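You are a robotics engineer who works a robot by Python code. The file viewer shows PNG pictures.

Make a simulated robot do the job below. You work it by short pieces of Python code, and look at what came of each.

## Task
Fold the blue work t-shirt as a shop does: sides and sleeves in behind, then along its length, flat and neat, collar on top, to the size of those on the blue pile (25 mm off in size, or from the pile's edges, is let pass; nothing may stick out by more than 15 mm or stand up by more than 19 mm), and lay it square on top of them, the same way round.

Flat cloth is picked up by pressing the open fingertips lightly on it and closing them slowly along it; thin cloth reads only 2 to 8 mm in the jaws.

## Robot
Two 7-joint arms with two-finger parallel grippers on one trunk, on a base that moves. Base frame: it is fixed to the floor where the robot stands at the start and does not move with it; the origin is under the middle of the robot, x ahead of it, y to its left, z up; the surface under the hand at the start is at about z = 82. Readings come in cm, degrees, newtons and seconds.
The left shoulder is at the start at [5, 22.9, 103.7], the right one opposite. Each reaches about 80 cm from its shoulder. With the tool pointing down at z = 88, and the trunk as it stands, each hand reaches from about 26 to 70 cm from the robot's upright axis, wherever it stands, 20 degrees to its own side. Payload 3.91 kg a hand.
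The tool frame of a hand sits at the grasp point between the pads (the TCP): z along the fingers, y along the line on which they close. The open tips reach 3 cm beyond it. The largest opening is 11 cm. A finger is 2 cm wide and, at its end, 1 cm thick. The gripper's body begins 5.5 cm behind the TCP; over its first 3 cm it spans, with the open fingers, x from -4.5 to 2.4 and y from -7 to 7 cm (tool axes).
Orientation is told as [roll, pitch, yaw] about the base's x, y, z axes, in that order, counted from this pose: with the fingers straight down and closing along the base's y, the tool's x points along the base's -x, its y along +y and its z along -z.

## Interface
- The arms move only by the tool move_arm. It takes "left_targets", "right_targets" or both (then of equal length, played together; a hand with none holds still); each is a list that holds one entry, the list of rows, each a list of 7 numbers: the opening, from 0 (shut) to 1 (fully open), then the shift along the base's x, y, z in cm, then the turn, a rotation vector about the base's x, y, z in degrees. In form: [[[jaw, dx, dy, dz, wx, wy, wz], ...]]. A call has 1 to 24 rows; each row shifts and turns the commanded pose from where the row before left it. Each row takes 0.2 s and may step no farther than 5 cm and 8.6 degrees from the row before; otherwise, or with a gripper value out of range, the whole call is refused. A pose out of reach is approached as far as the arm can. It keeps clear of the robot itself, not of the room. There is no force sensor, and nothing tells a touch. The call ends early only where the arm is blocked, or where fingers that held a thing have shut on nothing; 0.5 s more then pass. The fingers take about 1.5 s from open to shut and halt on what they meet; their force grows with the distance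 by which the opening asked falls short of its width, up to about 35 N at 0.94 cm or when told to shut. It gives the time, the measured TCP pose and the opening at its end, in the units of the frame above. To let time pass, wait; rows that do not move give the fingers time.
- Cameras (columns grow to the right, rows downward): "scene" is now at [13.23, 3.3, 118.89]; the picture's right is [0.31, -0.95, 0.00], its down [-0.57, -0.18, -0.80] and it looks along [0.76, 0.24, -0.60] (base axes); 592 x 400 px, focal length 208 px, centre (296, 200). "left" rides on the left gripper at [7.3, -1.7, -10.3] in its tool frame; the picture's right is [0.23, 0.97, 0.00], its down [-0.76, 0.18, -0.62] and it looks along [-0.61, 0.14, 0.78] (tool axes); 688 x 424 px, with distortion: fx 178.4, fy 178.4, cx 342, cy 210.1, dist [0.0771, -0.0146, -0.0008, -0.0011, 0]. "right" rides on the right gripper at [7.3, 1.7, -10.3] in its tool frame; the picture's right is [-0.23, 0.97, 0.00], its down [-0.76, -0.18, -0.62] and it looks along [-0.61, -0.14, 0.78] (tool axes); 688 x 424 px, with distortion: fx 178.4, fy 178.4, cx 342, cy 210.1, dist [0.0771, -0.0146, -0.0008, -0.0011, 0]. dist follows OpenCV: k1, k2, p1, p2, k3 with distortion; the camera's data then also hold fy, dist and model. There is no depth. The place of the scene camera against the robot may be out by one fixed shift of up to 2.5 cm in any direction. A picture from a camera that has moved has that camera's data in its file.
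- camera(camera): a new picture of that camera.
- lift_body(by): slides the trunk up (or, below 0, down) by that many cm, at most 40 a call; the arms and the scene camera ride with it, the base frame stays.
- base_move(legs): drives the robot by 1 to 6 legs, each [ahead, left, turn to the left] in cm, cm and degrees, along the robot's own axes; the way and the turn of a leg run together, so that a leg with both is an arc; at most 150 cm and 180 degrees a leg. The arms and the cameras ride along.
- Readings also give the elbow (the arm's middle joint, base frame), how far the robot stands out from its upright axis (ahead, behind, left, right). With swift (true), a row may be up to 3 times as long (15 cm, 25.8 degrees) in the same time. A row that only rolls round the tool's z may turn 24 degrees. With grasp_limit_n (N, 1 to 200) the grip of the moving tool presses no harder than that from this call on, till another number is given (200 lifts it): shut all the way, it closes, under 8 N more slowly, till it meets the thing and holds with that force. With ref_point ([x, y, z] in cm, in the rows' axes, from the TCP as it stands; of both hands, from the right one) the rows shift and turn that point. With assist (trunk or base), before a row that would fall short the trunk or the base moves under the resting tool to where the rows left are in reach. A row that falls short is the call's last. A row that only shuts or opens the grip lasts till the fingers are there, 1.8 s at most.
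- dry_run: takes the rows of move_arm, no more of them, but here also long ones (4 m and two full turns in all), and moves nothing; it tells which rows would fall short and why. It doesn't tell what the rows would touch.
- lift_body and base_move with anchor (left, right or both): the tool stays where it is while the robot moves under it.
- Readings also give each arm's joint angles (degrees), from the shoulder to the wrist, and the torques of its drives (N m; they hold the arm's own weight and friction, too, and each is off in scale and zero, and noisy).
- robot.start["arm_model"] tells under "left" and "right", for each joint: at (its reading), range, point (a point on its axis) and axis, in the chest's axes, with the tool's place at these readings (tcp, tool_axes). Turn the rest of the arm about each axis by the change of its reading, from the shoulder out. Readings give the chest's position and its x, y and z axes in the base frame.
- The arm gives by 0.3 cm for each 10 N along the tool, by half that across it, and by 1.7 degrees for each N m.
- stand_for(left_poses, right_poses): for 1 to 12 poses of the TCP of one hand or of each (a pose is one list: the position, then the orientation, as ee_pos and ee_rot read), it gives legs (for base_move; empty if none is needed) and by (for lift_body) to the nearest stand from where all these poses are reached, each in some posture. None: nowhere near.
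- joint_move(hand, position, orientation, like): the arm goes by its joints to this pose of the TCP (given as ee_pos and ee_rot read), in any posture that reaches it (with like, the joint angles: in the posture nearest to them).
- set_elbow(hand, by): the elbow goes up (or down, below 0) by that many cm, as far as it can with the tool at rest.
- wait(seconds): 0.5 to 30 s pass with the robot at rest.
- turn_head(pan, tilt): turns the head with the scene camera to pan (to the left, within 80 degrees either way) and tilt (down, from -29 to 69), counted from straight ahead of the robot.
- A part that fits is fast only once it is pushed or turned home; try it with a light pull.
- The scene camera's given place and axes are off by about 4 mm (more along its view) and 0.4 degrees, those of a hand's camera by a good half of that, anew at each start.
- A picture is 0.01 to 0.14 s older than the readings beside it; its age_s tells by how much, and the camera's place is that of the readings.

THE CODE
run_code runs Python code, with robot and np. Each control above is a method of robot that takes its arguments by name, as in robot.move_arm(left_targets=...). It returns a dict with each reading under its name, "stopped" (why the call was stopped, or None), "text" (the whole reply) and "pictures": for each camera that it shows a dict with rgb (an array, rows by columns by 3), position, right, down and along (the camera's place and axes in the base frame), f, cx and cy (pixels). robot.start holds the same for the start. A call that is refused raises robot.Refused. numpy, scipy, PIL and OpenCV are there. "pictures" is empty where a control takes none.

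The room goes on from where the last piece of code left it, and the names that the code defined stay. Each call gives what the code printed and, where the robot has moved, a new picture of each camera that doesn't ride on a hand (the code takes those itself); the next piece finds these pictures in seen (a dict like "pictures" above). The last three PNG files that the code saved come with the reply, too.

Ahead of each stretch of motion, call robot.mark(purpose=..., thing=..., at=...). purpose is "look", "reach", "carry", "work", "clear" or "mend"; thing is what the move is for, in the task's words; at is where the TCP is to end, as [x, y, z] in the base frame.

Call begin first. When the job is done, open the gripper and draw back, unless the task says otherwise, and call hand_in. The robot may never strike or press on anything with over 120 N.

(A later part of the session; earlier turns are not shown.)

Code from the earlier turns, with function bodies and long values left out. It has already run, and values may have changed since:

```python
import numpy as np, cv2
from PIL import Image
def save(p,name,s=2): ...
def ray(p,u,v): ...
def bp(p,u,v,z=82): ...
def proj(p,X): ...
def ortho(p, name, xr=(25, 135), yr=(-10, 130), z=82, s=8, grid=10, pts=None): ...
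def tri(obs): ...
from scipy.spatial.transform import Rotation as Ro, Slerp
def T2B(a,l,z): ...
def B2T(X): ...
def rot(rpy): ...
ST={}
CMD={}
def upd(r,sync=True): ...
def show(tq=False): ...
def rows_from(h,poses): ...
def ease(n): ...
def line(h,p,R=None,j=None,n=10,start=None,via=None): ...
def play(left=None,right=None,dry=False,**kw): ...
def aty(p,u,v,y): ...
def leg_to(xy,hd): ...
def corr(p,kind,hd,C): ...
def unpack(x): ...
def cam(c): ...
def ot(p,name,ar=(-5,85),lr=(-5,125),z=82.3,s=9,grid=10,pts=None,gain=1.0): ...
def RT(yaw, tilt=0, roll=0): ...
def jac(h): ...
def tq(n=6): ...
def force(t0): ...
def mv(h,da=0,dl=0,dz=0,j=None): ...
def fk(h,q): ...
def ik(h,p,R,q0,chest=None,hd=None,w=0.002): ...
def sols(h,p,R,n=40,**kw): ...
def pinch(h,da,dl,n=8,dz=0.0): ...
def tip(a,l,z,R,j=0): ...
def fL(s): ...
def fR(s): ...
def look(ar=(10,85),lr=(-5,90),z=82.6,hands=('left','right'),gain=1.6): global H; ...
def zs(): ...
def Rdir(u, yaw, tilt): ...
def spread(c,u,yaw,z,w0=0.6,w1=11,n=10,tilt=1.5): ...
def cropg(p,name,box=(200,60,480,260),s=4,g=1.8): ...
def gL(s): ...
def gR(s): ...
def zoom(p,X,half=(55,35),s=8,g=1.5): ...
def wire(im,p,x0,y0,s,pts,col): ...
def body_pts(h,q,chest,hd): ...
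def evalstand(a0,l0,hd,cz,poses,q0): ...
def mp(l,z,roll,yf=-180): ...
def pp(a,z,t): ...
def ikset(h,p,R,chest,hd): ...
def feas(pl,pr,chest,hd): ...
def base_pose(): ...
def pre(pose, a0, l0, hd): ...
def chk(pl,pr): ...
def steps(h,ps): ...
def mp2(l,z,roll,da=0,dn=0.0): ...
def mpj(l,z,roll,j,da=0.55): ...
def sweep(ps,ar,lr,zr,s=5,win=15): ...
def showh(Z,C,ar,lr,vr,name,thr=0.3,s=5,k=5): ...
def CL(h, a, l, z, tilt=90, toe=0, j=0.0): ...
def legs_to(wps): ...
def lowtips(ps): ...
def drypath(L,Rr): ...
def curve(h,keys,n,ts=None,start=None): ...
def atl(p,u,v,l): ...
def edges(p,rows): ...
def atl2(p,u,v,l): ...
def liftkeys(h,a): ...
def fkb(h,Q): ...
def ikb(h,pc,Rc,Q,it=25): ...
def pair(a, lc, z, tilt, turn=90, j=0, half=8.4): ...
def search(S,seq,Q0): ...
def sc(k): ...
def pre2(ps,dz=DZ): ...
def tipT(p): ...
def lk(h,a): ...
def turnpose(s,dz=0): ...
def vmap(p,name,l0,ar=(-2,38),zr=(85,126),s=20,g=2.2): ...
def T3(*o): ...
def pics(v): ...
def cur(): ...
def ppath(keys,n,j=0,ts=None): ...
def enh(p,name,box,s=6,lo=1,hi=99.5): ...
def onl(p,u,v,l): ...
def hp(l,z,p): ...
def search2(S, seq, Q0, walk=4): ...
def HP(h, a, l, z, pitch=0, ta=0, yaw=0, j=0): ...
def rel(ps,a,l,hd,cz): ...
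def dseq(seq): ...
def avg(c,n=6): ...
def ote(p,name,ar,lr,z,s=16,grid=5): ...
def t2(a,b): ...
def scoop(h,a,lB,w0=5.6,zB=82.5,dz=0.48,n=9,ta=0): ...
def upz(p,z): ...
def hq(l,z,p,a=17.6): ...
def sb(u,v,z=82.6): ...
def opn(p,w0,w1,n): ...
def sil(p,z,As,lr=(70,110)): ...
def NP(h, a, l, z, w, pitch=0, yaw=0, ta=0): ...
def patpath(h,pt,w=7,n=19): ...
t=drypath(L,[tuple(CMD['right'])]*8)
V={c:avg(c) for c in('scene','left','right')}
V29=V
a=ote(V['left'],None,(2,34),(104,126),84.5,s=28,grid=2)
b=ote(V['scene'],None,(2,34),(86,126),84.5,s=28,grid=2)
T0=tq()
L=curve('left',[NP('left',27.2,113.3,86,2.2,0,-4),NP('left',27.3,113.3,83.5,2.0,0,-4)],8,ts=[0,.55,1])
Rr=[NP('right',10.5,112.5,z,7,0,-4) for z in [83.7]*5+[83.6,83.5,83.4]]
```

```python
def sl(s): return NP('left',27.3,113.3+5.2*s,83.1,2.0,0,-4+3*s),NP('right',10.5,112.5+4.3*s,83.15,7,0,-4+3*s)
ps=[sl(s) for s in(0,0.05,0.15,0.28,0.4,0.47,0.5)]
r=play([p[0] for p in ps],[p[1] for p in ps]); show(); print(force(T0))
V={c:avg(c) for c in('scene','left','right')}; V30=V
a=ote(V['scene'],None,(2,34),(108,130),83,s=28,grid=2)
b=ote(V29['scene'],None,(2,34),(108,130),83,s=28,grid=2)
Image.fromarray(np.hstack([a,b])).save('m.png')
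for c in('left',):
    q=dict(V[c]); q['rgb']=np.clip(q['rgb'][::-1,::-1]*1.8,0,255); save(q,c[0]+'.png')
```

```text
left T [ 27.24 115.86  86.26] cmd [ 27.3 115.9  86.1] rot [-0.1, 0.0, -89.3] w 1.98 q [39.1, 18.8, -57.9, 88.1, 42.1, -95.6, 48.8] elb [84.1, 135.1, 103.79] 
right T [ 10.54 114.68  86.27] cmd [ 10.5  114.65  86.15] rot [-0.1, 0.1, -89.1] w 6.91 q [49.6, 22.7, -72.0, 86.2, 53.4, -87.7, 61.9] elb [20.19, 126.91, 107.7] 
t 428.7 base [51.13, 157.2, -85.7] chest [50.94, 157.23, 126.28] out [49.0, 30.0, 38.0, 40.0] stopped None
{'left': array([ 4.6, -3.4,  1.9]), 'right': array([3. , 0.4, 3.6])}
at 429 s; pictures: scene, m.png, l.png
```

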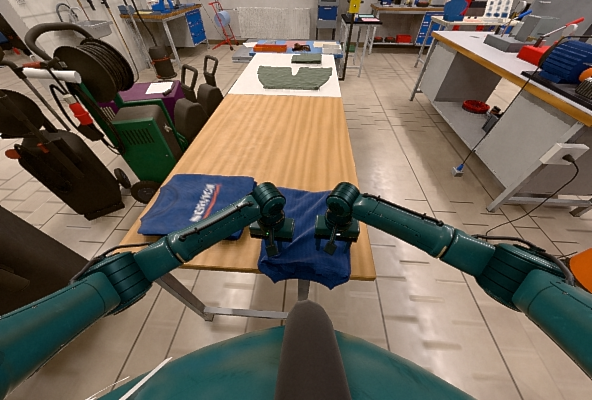

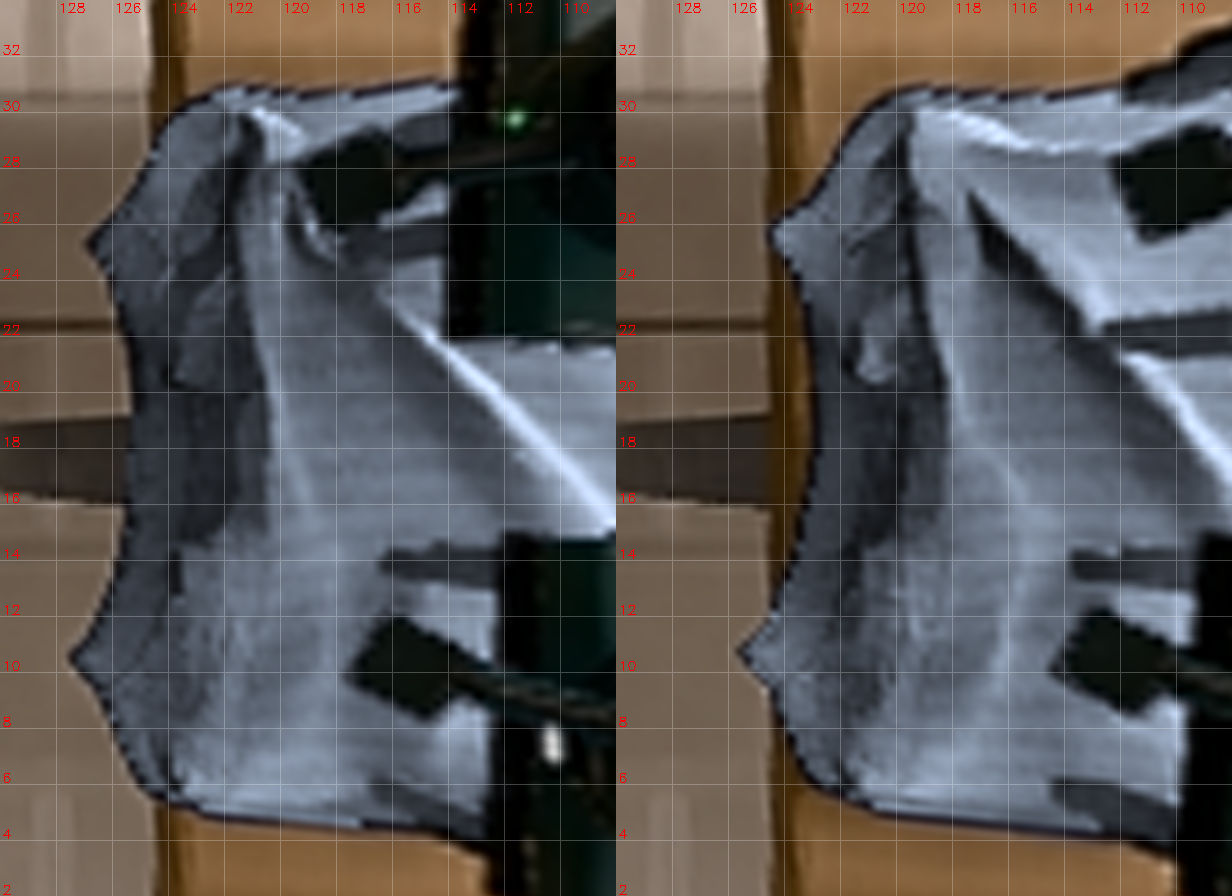

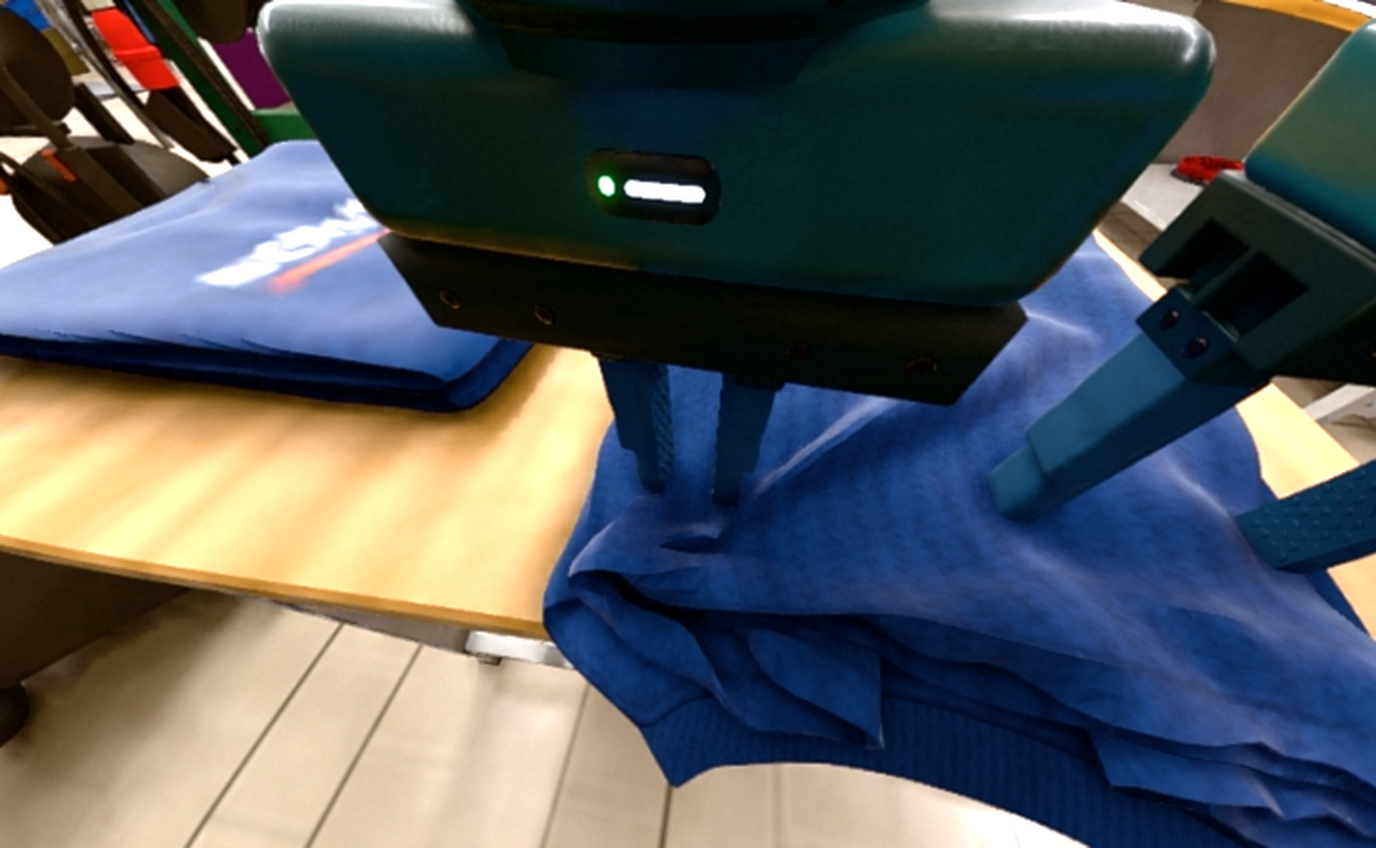

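```python
ps=[sl(s) for s in(0.54,0.64,0.78,0.9,0.98,1.03,1.04)]
L=[p[0] for p in ps]; Rr=[p[1] for p in ps]
r=play(L,Rr); show()
V={c:avg(c) for c in('scene','left','right')}; V31=V
a=ote(V['scene'],None,(2,34),(108,132),83,s=26,grid=2)
b=ote(V['left'],None,(2,34),(108,132),84,s=26,grid=2)
c_=ote(V['right'],None,(2,34),(108,132),84,s=26,grid=2)
Image.fromarray(np.hstack([a,b,c_])).save('m.png')
for c in('left','right'):
    q=dict(V[c]); q['rgb']=np.clip(q['rgb'][::-1,::-1]*1.8,0,255); save(q,c[0]+'.png')
```

```text
left T [ 27.23 118.62  86.27] cmd [ 27.3  118.71  86.1 ] rot [0.1, -0.1, -87.4] w 1.98 q [36.7, 21.1, -59.2, 94.5, 41.6, -96.8, 54.5] elb [85.19, 136.39, 103.2] 
right T [ 10.43 116.99  86.26] cmd [ 10.5  116.97  86.15] rot [-0.2, -0.3, -87.4] w 6.91 q [47.9, 24.8, -72.8, 92.0, 52.1, -88.5, 63.9] elb [19.0, 127.69, 107.31] 
t 430.2 base [51.13, 157.2, -85.7] chest [50.92, 157.23, 126.27] out [47.0, 30.0, 39.0, 41.0] stopped None
at 431 s; pictures: scene, m.png, l.png, r.png
```

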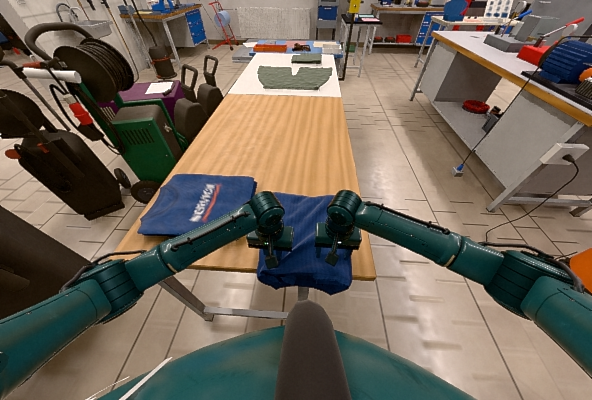

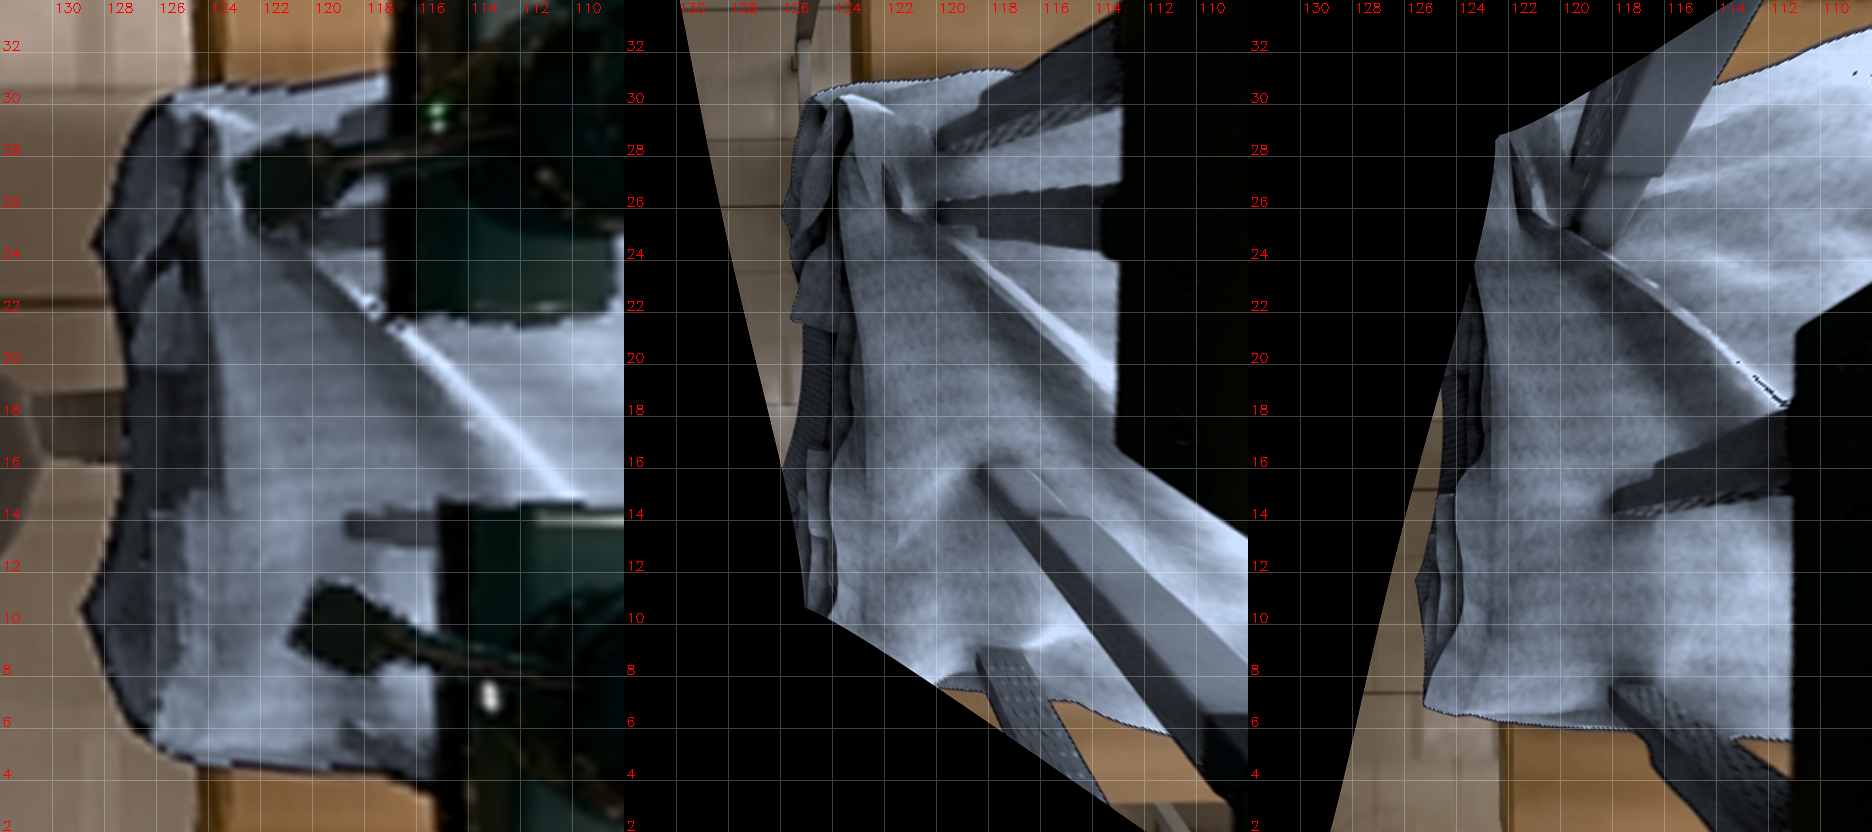

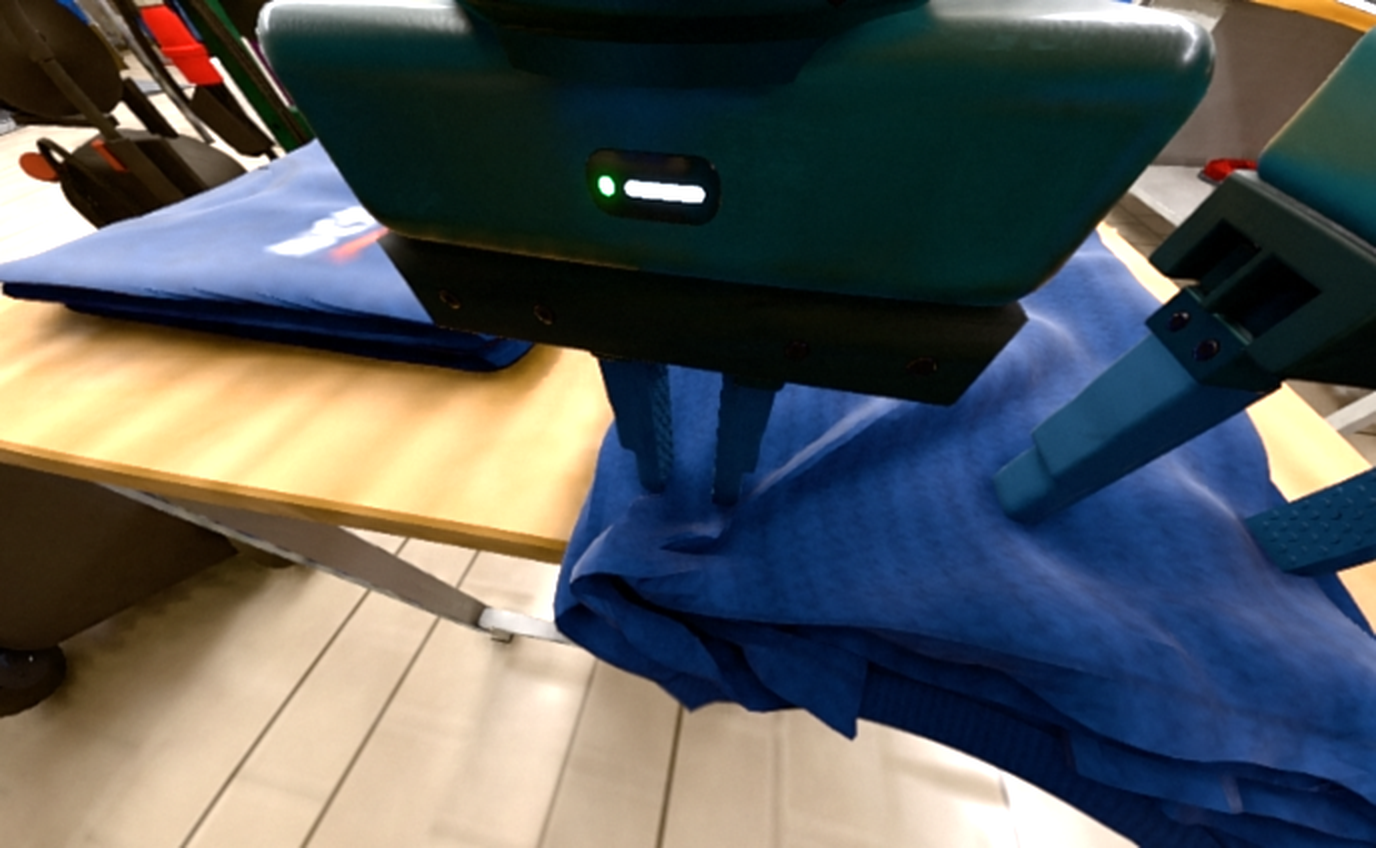

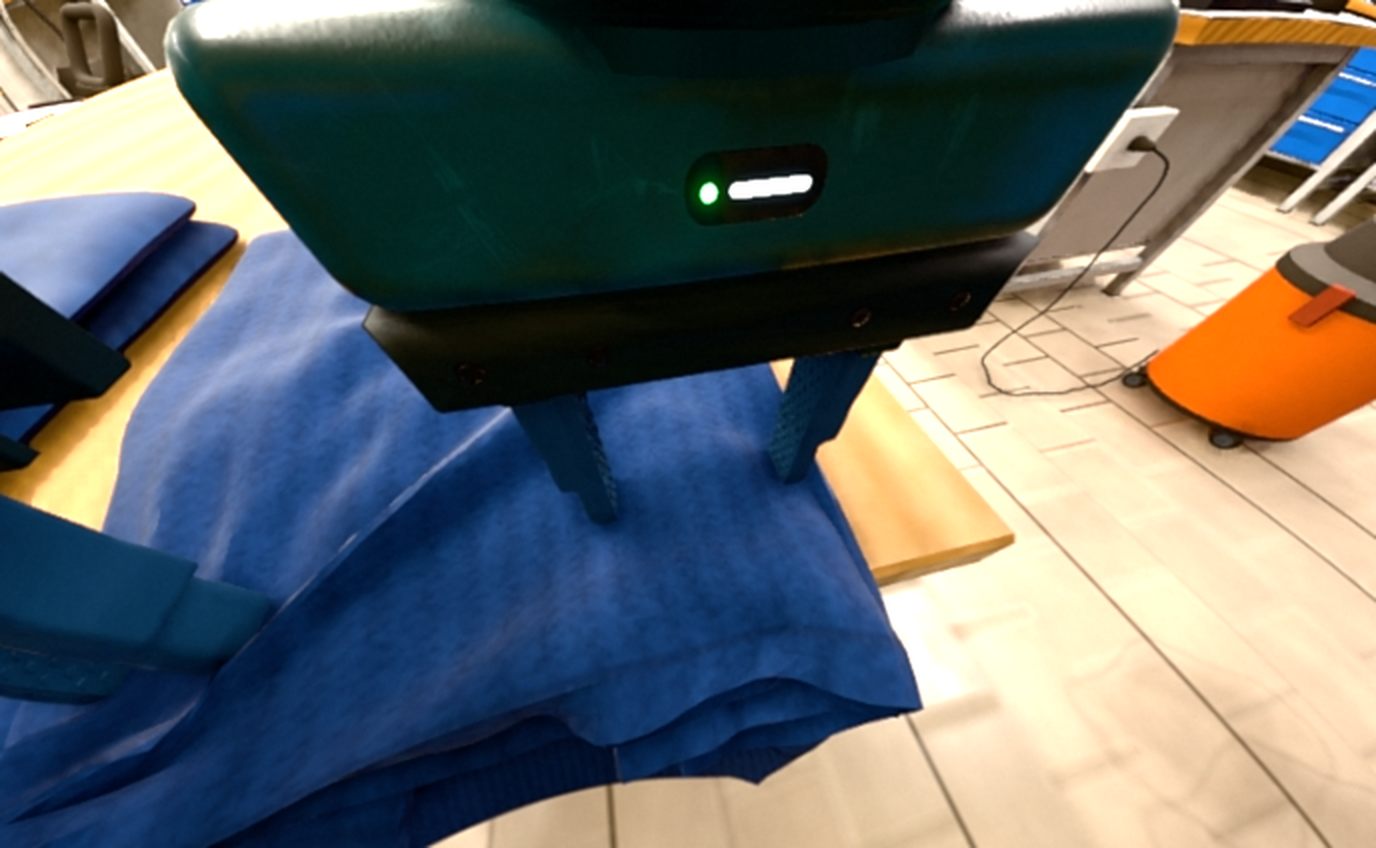

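```python
ps=[sl(s) for s in(1.09,1.15,1.18)]
L=[p[0] for p in ps]; Rr=[p[1] for p in ps]
L+=curve('left',[NP('left',27.3,119.5,86,2.2,0,-0.5),NP('left',27.6,119.5,91,5,12,-3)],7,start=L[-1])
Rr+=curve('right',[NP('right',10.5,117.6,86,7,0,-0.5),NP('right',9.6,119,91,7,12,3)],7,start=Rr[-1])
print(drypath(L,Rr)); LA,RA=L,Rr
# after stepping back: hands ride along
bs=(19.5,167,-89.5)
def carried(p):
    c,B=base_pose(); c2=T2B(bs[0],bs[1],0); M=rot([0,0,bs[2]+3.4])*B.inv(); return (c2+M.apply(p[0]-c),M*p[1],p[2])
def clpath(h,a,st):
    e=CL(h,a,128.6,82.2,90,0,0.86); sl_=Slerp([0,1],Ro.concatenate([st[1],e[1]])); t0=tipT(st); s=1 if h=='left' else -1
    return curve(h,[tip(a+s*1.5,128.2,91,sl_(0.5),0.7),tip(a+s*.5,128.8,86.5,sl_(0.85),0.82),e],22,ts=[0,.5,.8,1],start=st)
L2=clpath('left',26.6,carried(L[-1])); R2=clpath('right',9.8,carried(Rr[-1]))
print(tipT(L2[0]),tipT(R2[0]))
seq=[rel([a,b],*bs,ST['chest position'][2]) for a,b in zip(L2,R2)]
print(dseq([(L[-1],Rr[-1])]+seq))
```

```text
every row is in reach
[ 28.5  126.92  91.  ] [ 10.26 126.58  91.  ]
every row is in reach
at 431 s; pictures: scene
```

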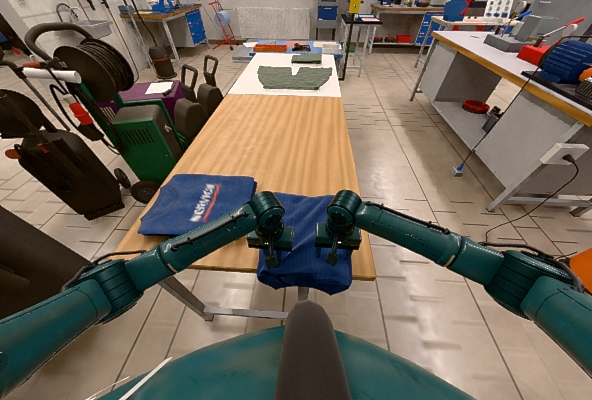

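```python
r=play(LA[:3],RA[:3])
robot.mark(purpose='reach',thing='blue work t-shirt: collar end of the packet',at=[float(x) for x in CL('left',26.6,122.4,83,90)[0]])
r=play(LA[3:],RA[3:]); show()
V32={c:avg(c) for c in('scene','left','right')}
r=robot.base_move(legs=legs_to([bs])); upd(r); print(r['stopped']); show()
V={c:avg(c) for c in('scene','left','right')}; V33=V
a=ote(V['scene'],None,(0,36),(88,132),83.5,s=20,grid=2)
b=ote(V['left'],None,(0,36),(108,132),83.5,s=20,grid=2)
c_=ote(V['right'],None,(0,36),(108,132),83.5,s=20,grid=2)
Image.fromarray(np.hstack([a,b,c_])).save('m.png')
for c in('left','right'):
    q=dict(V[c]); q['rgb']=np.clip(q['rgb'][::-1,::-1]*1.8,0,255); save(q,c[0]+'.png')
```

```text
left T [ 27.59 120.22  94.04] cmd [ 27.63 120.12  93.93] rot [0.1, -11.9, -89.7] w 5.0 q [37.7, 26.1, -58.1, 114.5, 37.0, -103.1, 60.3] elb [87.7, 136.81, 104.3] 
right T [  9.48 119.69  93.93] cmd [  9.57 119.62  93.93] rot [0.1, -12.0, -83.6] w 6.91 q [49.6, 32.4, -71.6, 114.8, 45.9, -94.7, 71.2] elb [15.19, 128.11, 109.09] 
t 434.3 base [51.13, 157.2, -85.7] chest [50.93, 157.2, 126.26] out [43.0, 30.0, 42.0, 44.0] stopped None
None
left T [ 28.33 127.42  93.94] cmd [ 28.33 127.42  93.94] rot [0.1, -11.8, -90.2] w 5.0 q [37.8, 26.0, -58.1, 114.2, 37.0, -103.1, 60.3] elb [88.21, 143.79, 104.3] 
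right T [ 10.32 127.09  93.91] cmd [ 10.32 127.09  93.91] rot [0.1, -11.9, -84.1] w 6.91 q [49.7, 32.3, -71.6, 114.7, 45.9, -94.7, 71.2] elb [15.69, 135.81, 109.1] 
t 435.8 base [51.44, 164.63, -85.7] chest [51.63, 164.61, 126.25] out [43.0, 30.0, 42.0, 44.0] stopped None
at 436 s; pictures: scene, m.png, l.png, r.png
```

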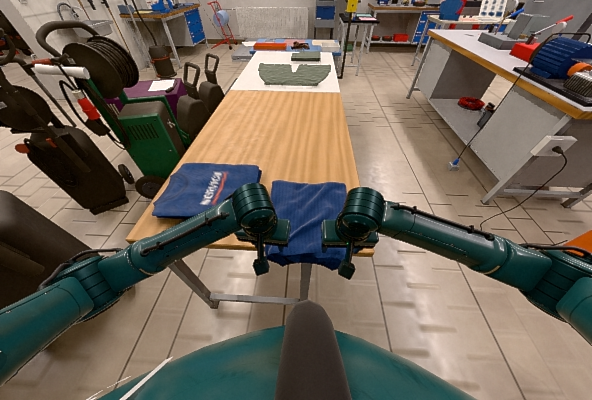

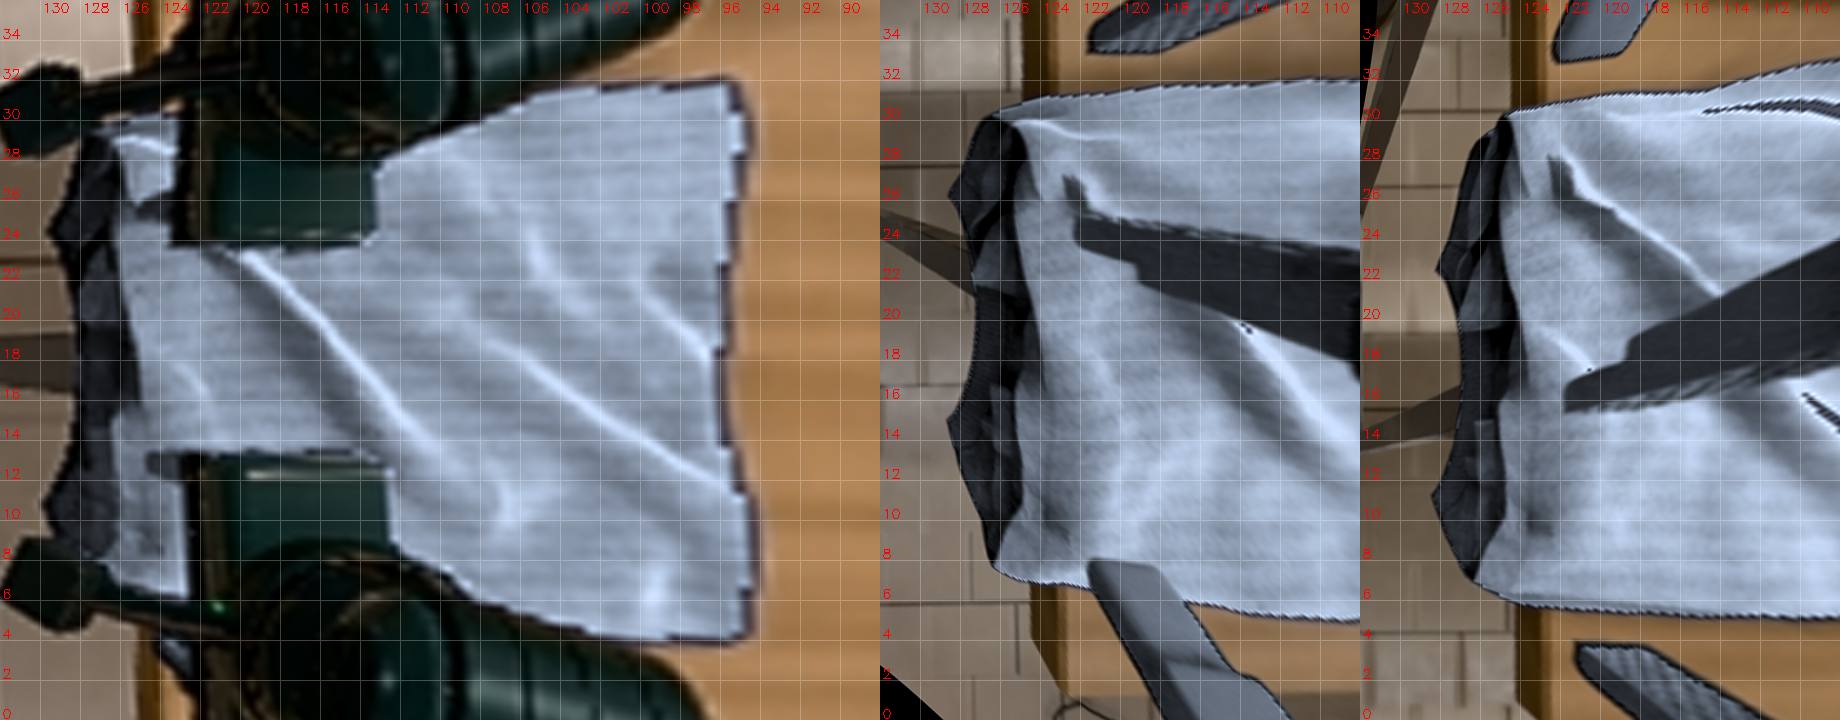

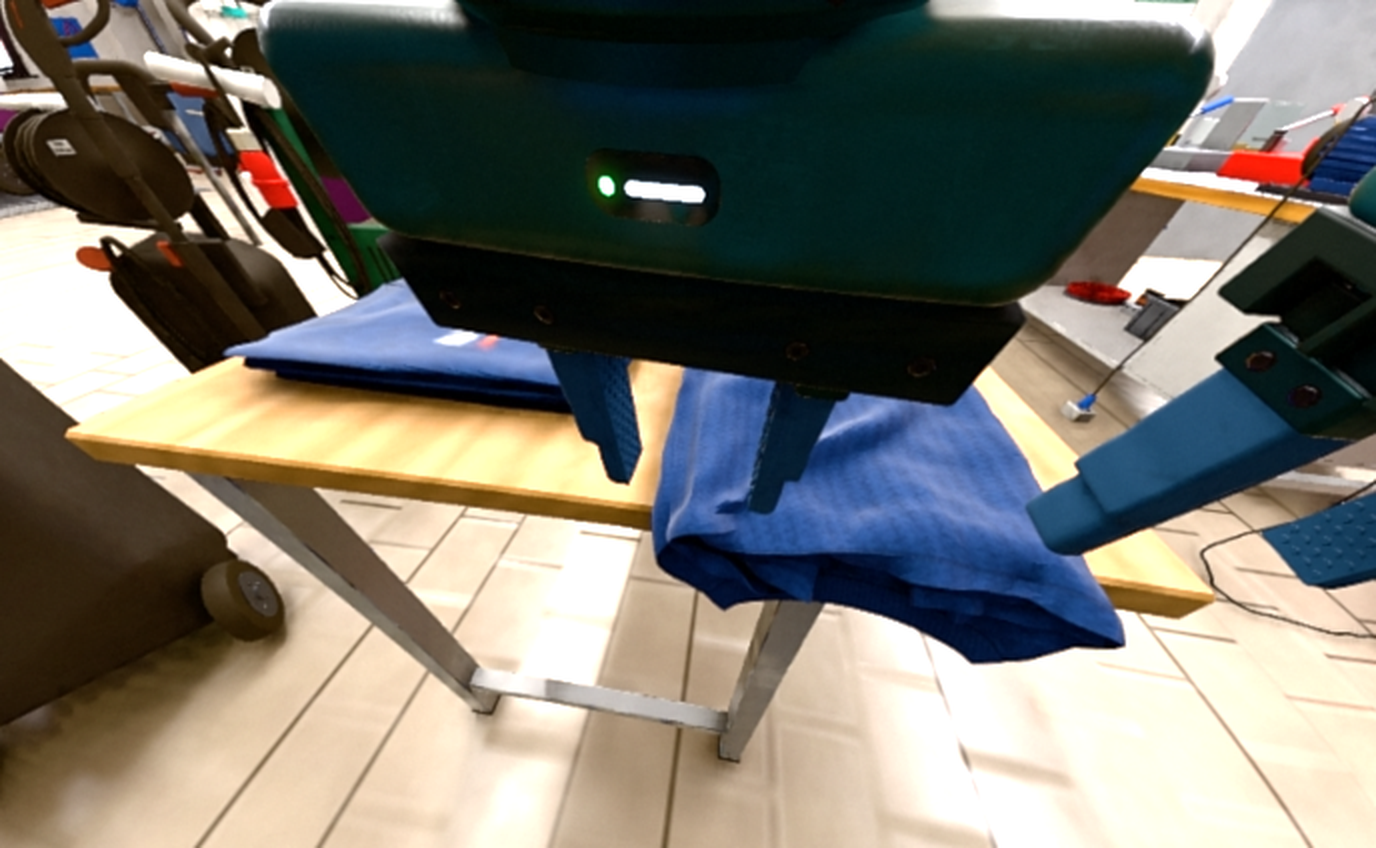

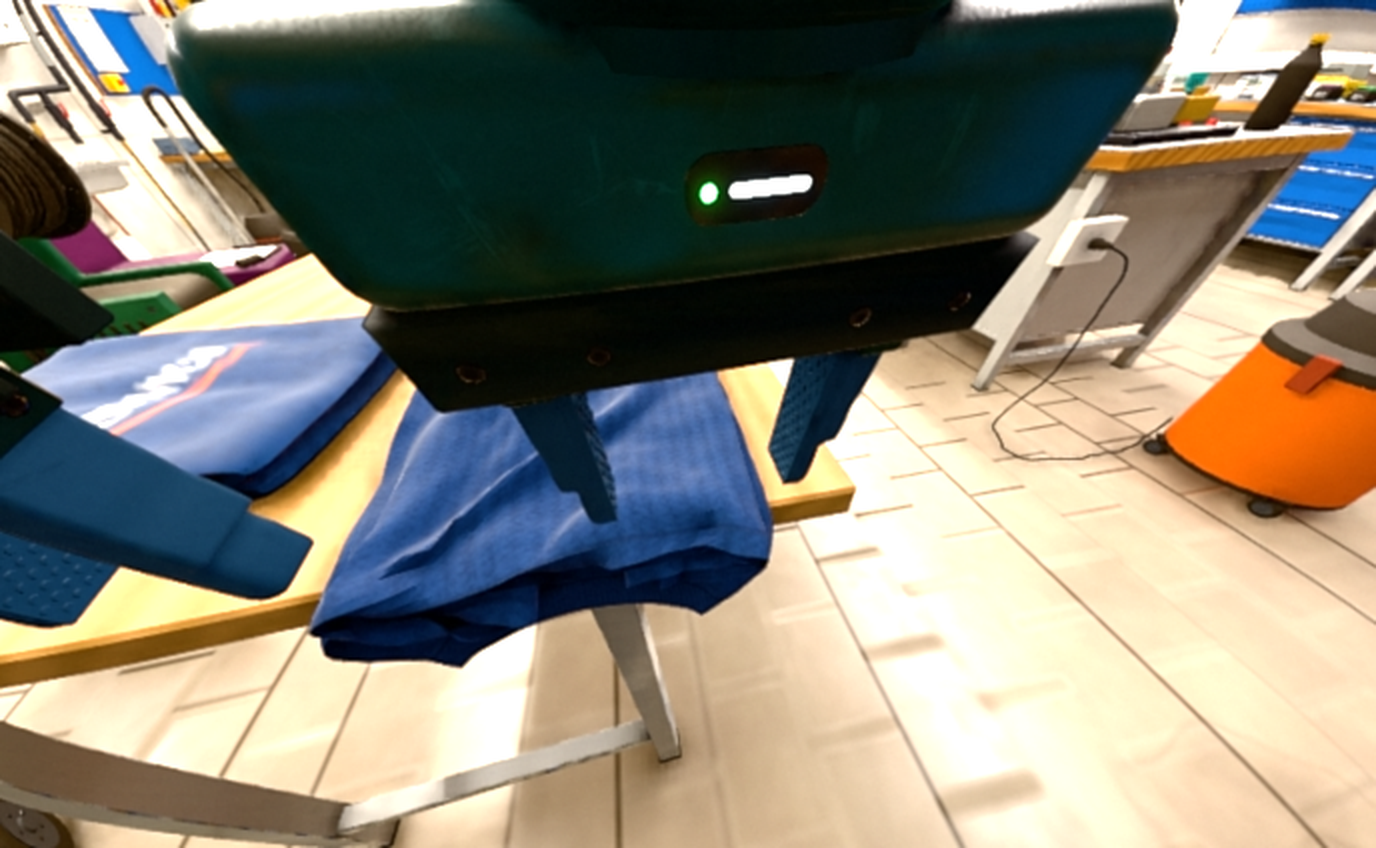

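```python
H=V33
f=lambda c,x,y:(c,688-x/2,424-y/2)
for n_,l_,r_ in[('neckL',(724,609),(462,666)),('neckR',(972,662),(703,614)),('hemL',(668,541),(310,632)),('hemR',(1124,644),(767,560)),('flapL',(815,597),(537,620)),('tablecorner',(1214,598),(853,489)),('pleat',(718,512),(380,578))]:
    print(n_,T3(f('left',*l_),f('right',*r_)))
for c,pts in(('left',[(100,440),(300,468),(500,490),(650,505),(1100,577)]),('right',[(10,662),(150,633),(310,596),(780,503)])):
    print(c,[B2T(bp(H[c],*f(c,*p)[1:],82.1)).round(1).tolist() for p in pts])
q=dict(V['left']); q['rgb']=q['rgb'][::-1,::-1]; enh(q,'l.png',(310,230,580,345),s=6)
q=dict(V['right']); q['rgb']=q['rgb'][::-1,::-1]; enh(q,'r.png',(140,225,410,345),s=6)
```

```text
neckL (array([ 25.9 , 125.52,  77.02]), [0.11, 0.11])
neckR (array([ 10.75, 125.74,  77.06]), [0.01, 0.01])
hemL (array([ 29.79, 125.36,  83.92]), [0.22, 0.22])
hemR (array([  6.78, 125.87,  82.66]), [0.03, 0.03])
flapL (array([ 20.64, 125.3 ,  80.22]), [0.02, 0.02])
tablecorner (array([ -1.78, 121.05,  81.21]), [0.05, 0.05])
pleat (array([ 27.14, 123.63,  84.82]), [0.1, 0.1])
left [[71.4, 123.0, 82.1], [56.4, 123.0, 82.1], [42.3, 122.6, 82.1], [31.8, 122.0, 82.1], [4.8, 121.7, 82.1]]
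right [[46.2, 122.3, 82.1], [39.9, 122.1, 82.1], [32.8, 121.8, 82.1], [4.3, 121.7, 82.1]]
at 436 s; pictures: l.png, r.png
```

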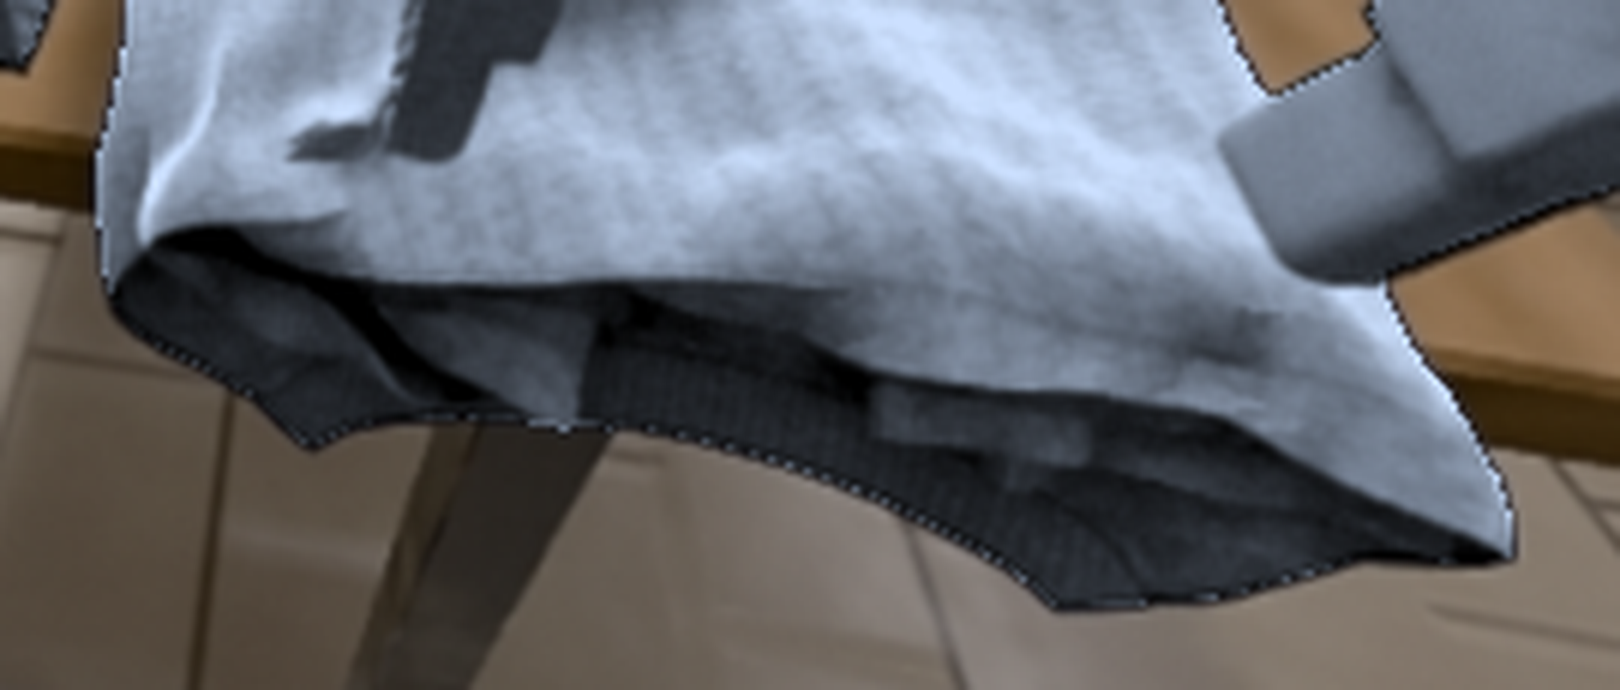

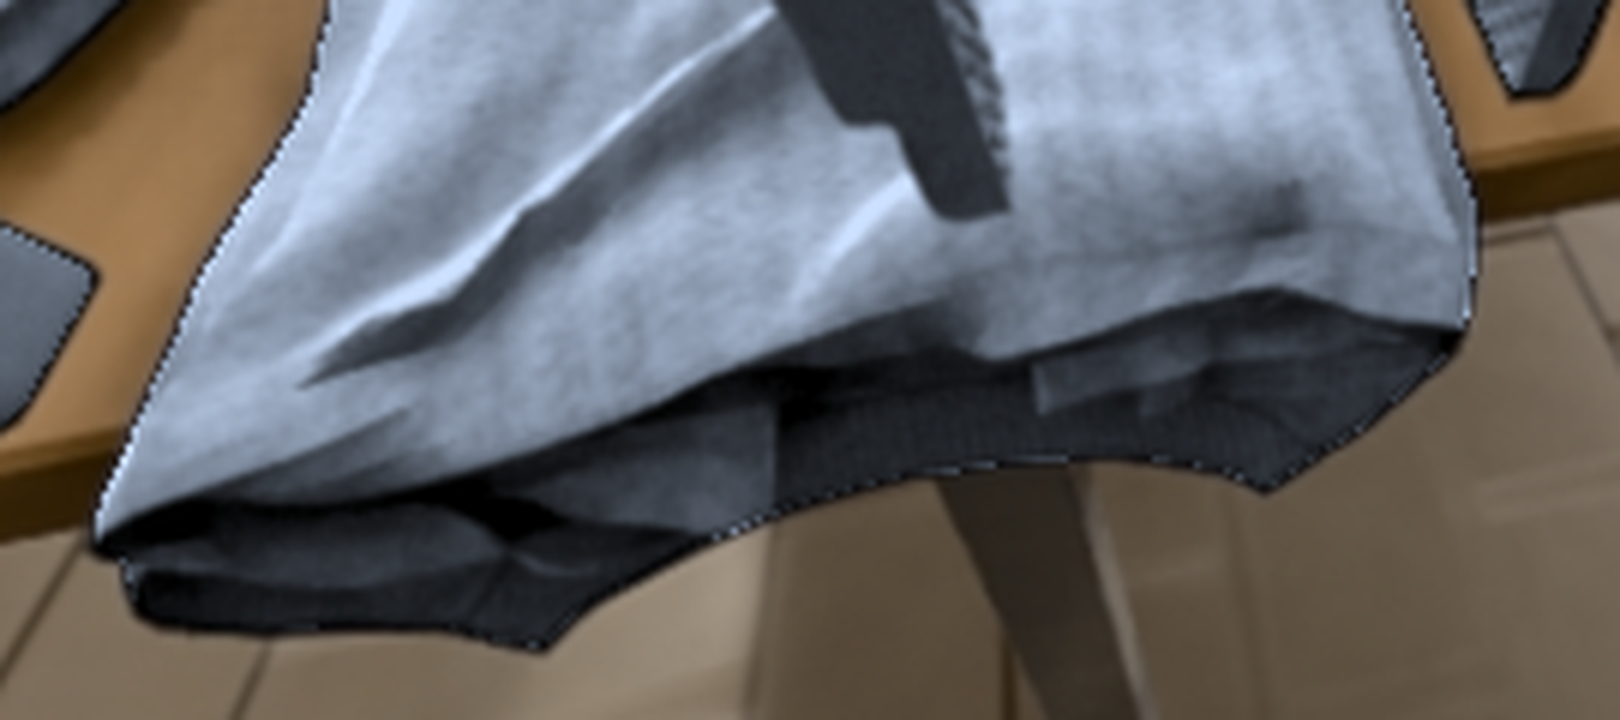

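```python
AL,AR=27.6,9.0
def clpath(h,a,st):
    e=CL(h,a,122.5,81.4,90,0,0.93); sl_=Slerp([0,1],Ro.concatenate([st[1],e[1]])); s=1 if h=='left' else -1
    return curve(h,[tip(a+s*1.0,128.2,89.5,sl_(0.5),0.75),tip(a+s*.3,128.6,84.5,sl_(0.85),0.9),CL(h,a,127.6,81.6,90,0,0.93),e],24,ts=[0,.4,.68,.83,1],start=st)
L=clpath('left',AL,CMD['left']); Rr=clpath('right',AR,CMD['right'])
print(steps('left',L),steps('right',Rr)); print(drypath(L,Rr)); chk(L,Rr)
for p in L[8:]:
    y=p[1].apply([0,1,0]); y*=np.sign(y[2]); t=p[0]+p[1].apply([0,0,-3]); print(B2T(t+y*p[2]*5.5).round(1),B2T(t-y*p[2]*5.5).round(1))
```

```text
(np.float64(1.37), np.float64(7.25)) (np.float64(1.37), np.float64(7.29))
every row is in reach
arm gap [2, 1, 1, 0, 0, 0, 2, 5, 8, 10, 10, 10]
[ 31.5 126.8  92.2] [ 25.7 129.3  87.5]
[ 31.3 126.9  92.3] [ 25.9 129.5  86.7]
[ 31.1 127.   92.2] [ 26.  129.6  85.8]
[ 30.7 127.1  91.8] [ 26.2 129.7  84.6]
[ 30.2 127.3  91.2] [ 26.3 129.7  83.1]
[ 29.7 127.5  90.5] [ 26.5 129.6  81.7]
[ 29.1 127.7  89.7] [ 26.8 129.4  80.3]
[ 28.7 127.9  88.9] [ 27.  129.2  79.1]
[ 28.2 127.9  87.8] [ 27.2 128.7  77.8]
[ 27.9 127.8  87. ] [ 27.4 128.1  76.8]
[ 27.6 127.5  86.7] [ 27.6 127.5  76.5]
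[ 27.6 126.7  86.6] [ 27.6 126.7  76.4]
[ 27.6 125.7  86.6] [ 27.6 125.7  76.3]
[ 27.6 124.6  86.5] [ 27.6 124.6  76.3]
[ 27.6 123.5  86.5] [ 27.6 123.5  76.3]
[ 27.6 122.5  86.5] [ 27.6 122.5  76.3]
at 436 s; pictures: scene
```

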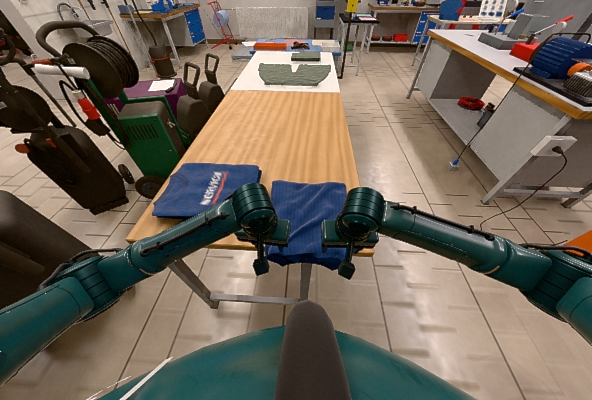

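```python
r=play(L,Rr); show()
V={c:avg(c) for c in('scene','left','right')}; V34=V
def side(V,g=2.2,box=(200,60,480,260)):
    a=np.clip(V['left']['rgb'][box[1]:box[3],box[0]:box[2]]*g,0,255).astype(np.uint8); b=np.clip(V['right']['rgb'][box[1]:box[3],688-box[2]:688-box[0]]*g,0,255).astype(np.uint8)
    im=Image.fromarray(np.hstack([np.rot90(a,1),np.rot90(b,-1)])); im.resize((im.width*4,im.height*4),Image.LANCZOS).save('h.png')
side(V)
```

```text
left T [ 27.6  125.71  81.61] cmd [ 27.6 125.5  81.4] rot [89.1, -1.0, -175.9] w 10.3 q [36.1, 17.8, -113.0, 77.9, -53.8, -91.1, 38.6] elb [83.81, 144.79, 101.5] 
right T [  9.04 125.68  81.58] cmd [  9.  125.5  81.4] rot [-89.1, -0.9, 2.6] w 10.12 q [38.2, 20.7, -116.4, 80.2, -51.7, -93.6, 41.0] elb [21.11, 139.8, 102.42] 
t 441.0 base [51.44, 164.66, -85.7] chest [51.62, 164.67, 126.25] out [44.0, 30.0, 38.0, 39.0] stopped None
at 441 s; pictures: scene, h.png
```

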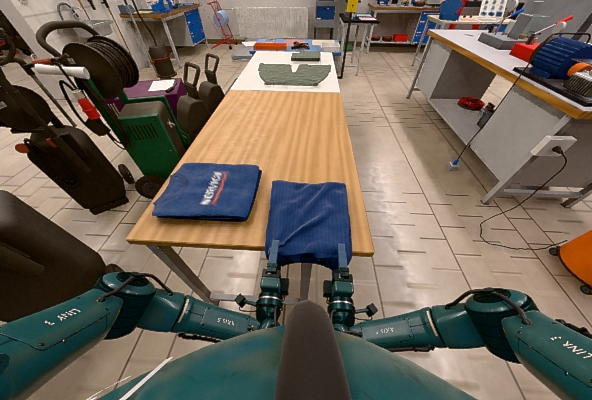

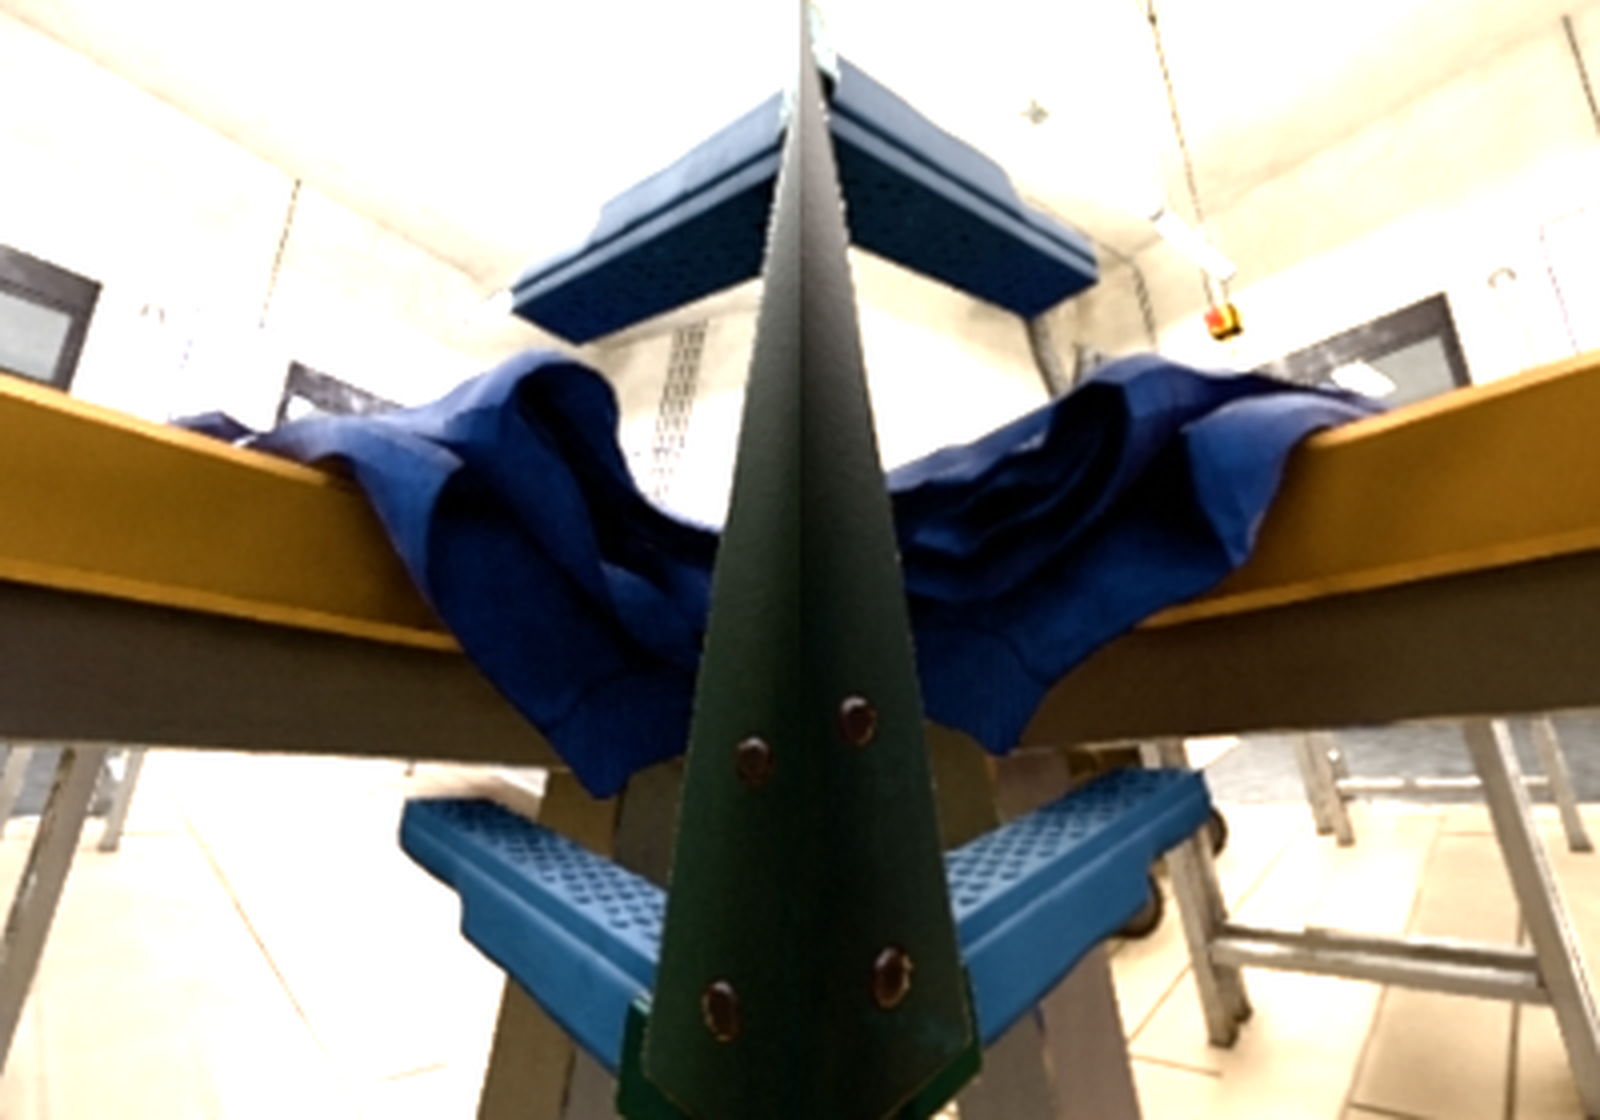

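```python
def cz(zl,zu,l=122.5): return CL('left',AL,l,(zl+zu)/2,90,0,(zu-zl)/11),CL('right',AR,l-0.1,(zl+zu)/2,90,0,(zu-zl)/11)
ps=[cz(zl,86.5) for zl in np.linspace(76.3,82.0,11)[1:]]
robot.mark(purpose='reach',thing='blue work t-shirt: grip hem and shoulders',at=[float(x) for x in cz(82.4,83.2)[0][0]])
r=play([p[0] for p in ps],[p[1] for p in ps]); show()
V={c:avg(c) for c in('scene','left','right')}; V35=V
side(V); enh(V['scene'],'e.png',(258,215,365,290),s=10)
```

```text
left T [ 27.6  125.71  84.4 ] cmd [ 27.6  125.5   84.25] rot [89.2, -1.0, -175.9] w 4.48 q [38.1, 20.6, -112.1, 85.5, -53.6, -92.4, 34.1] elb [85.32, 144.33, 102.4] 
right T [  9.09 125.61  84.41] cmd [  9.   125.4   84.25] rot [-89.2, -1.0, 2.6] w 4.46 q [40.4, 23.6, -115.6, 87.7, -51.7, -94.8, 36.8] elb [19.71, 139.09, 103.5] 
t 443.5 base [51.44, 164.66, -85.7] chest [51.62, 164.67, 126.25] out [44.0, 30.0, 39.0, 41.0] stopped None
at 444 s; pictures: scene, h.png, e.png
```

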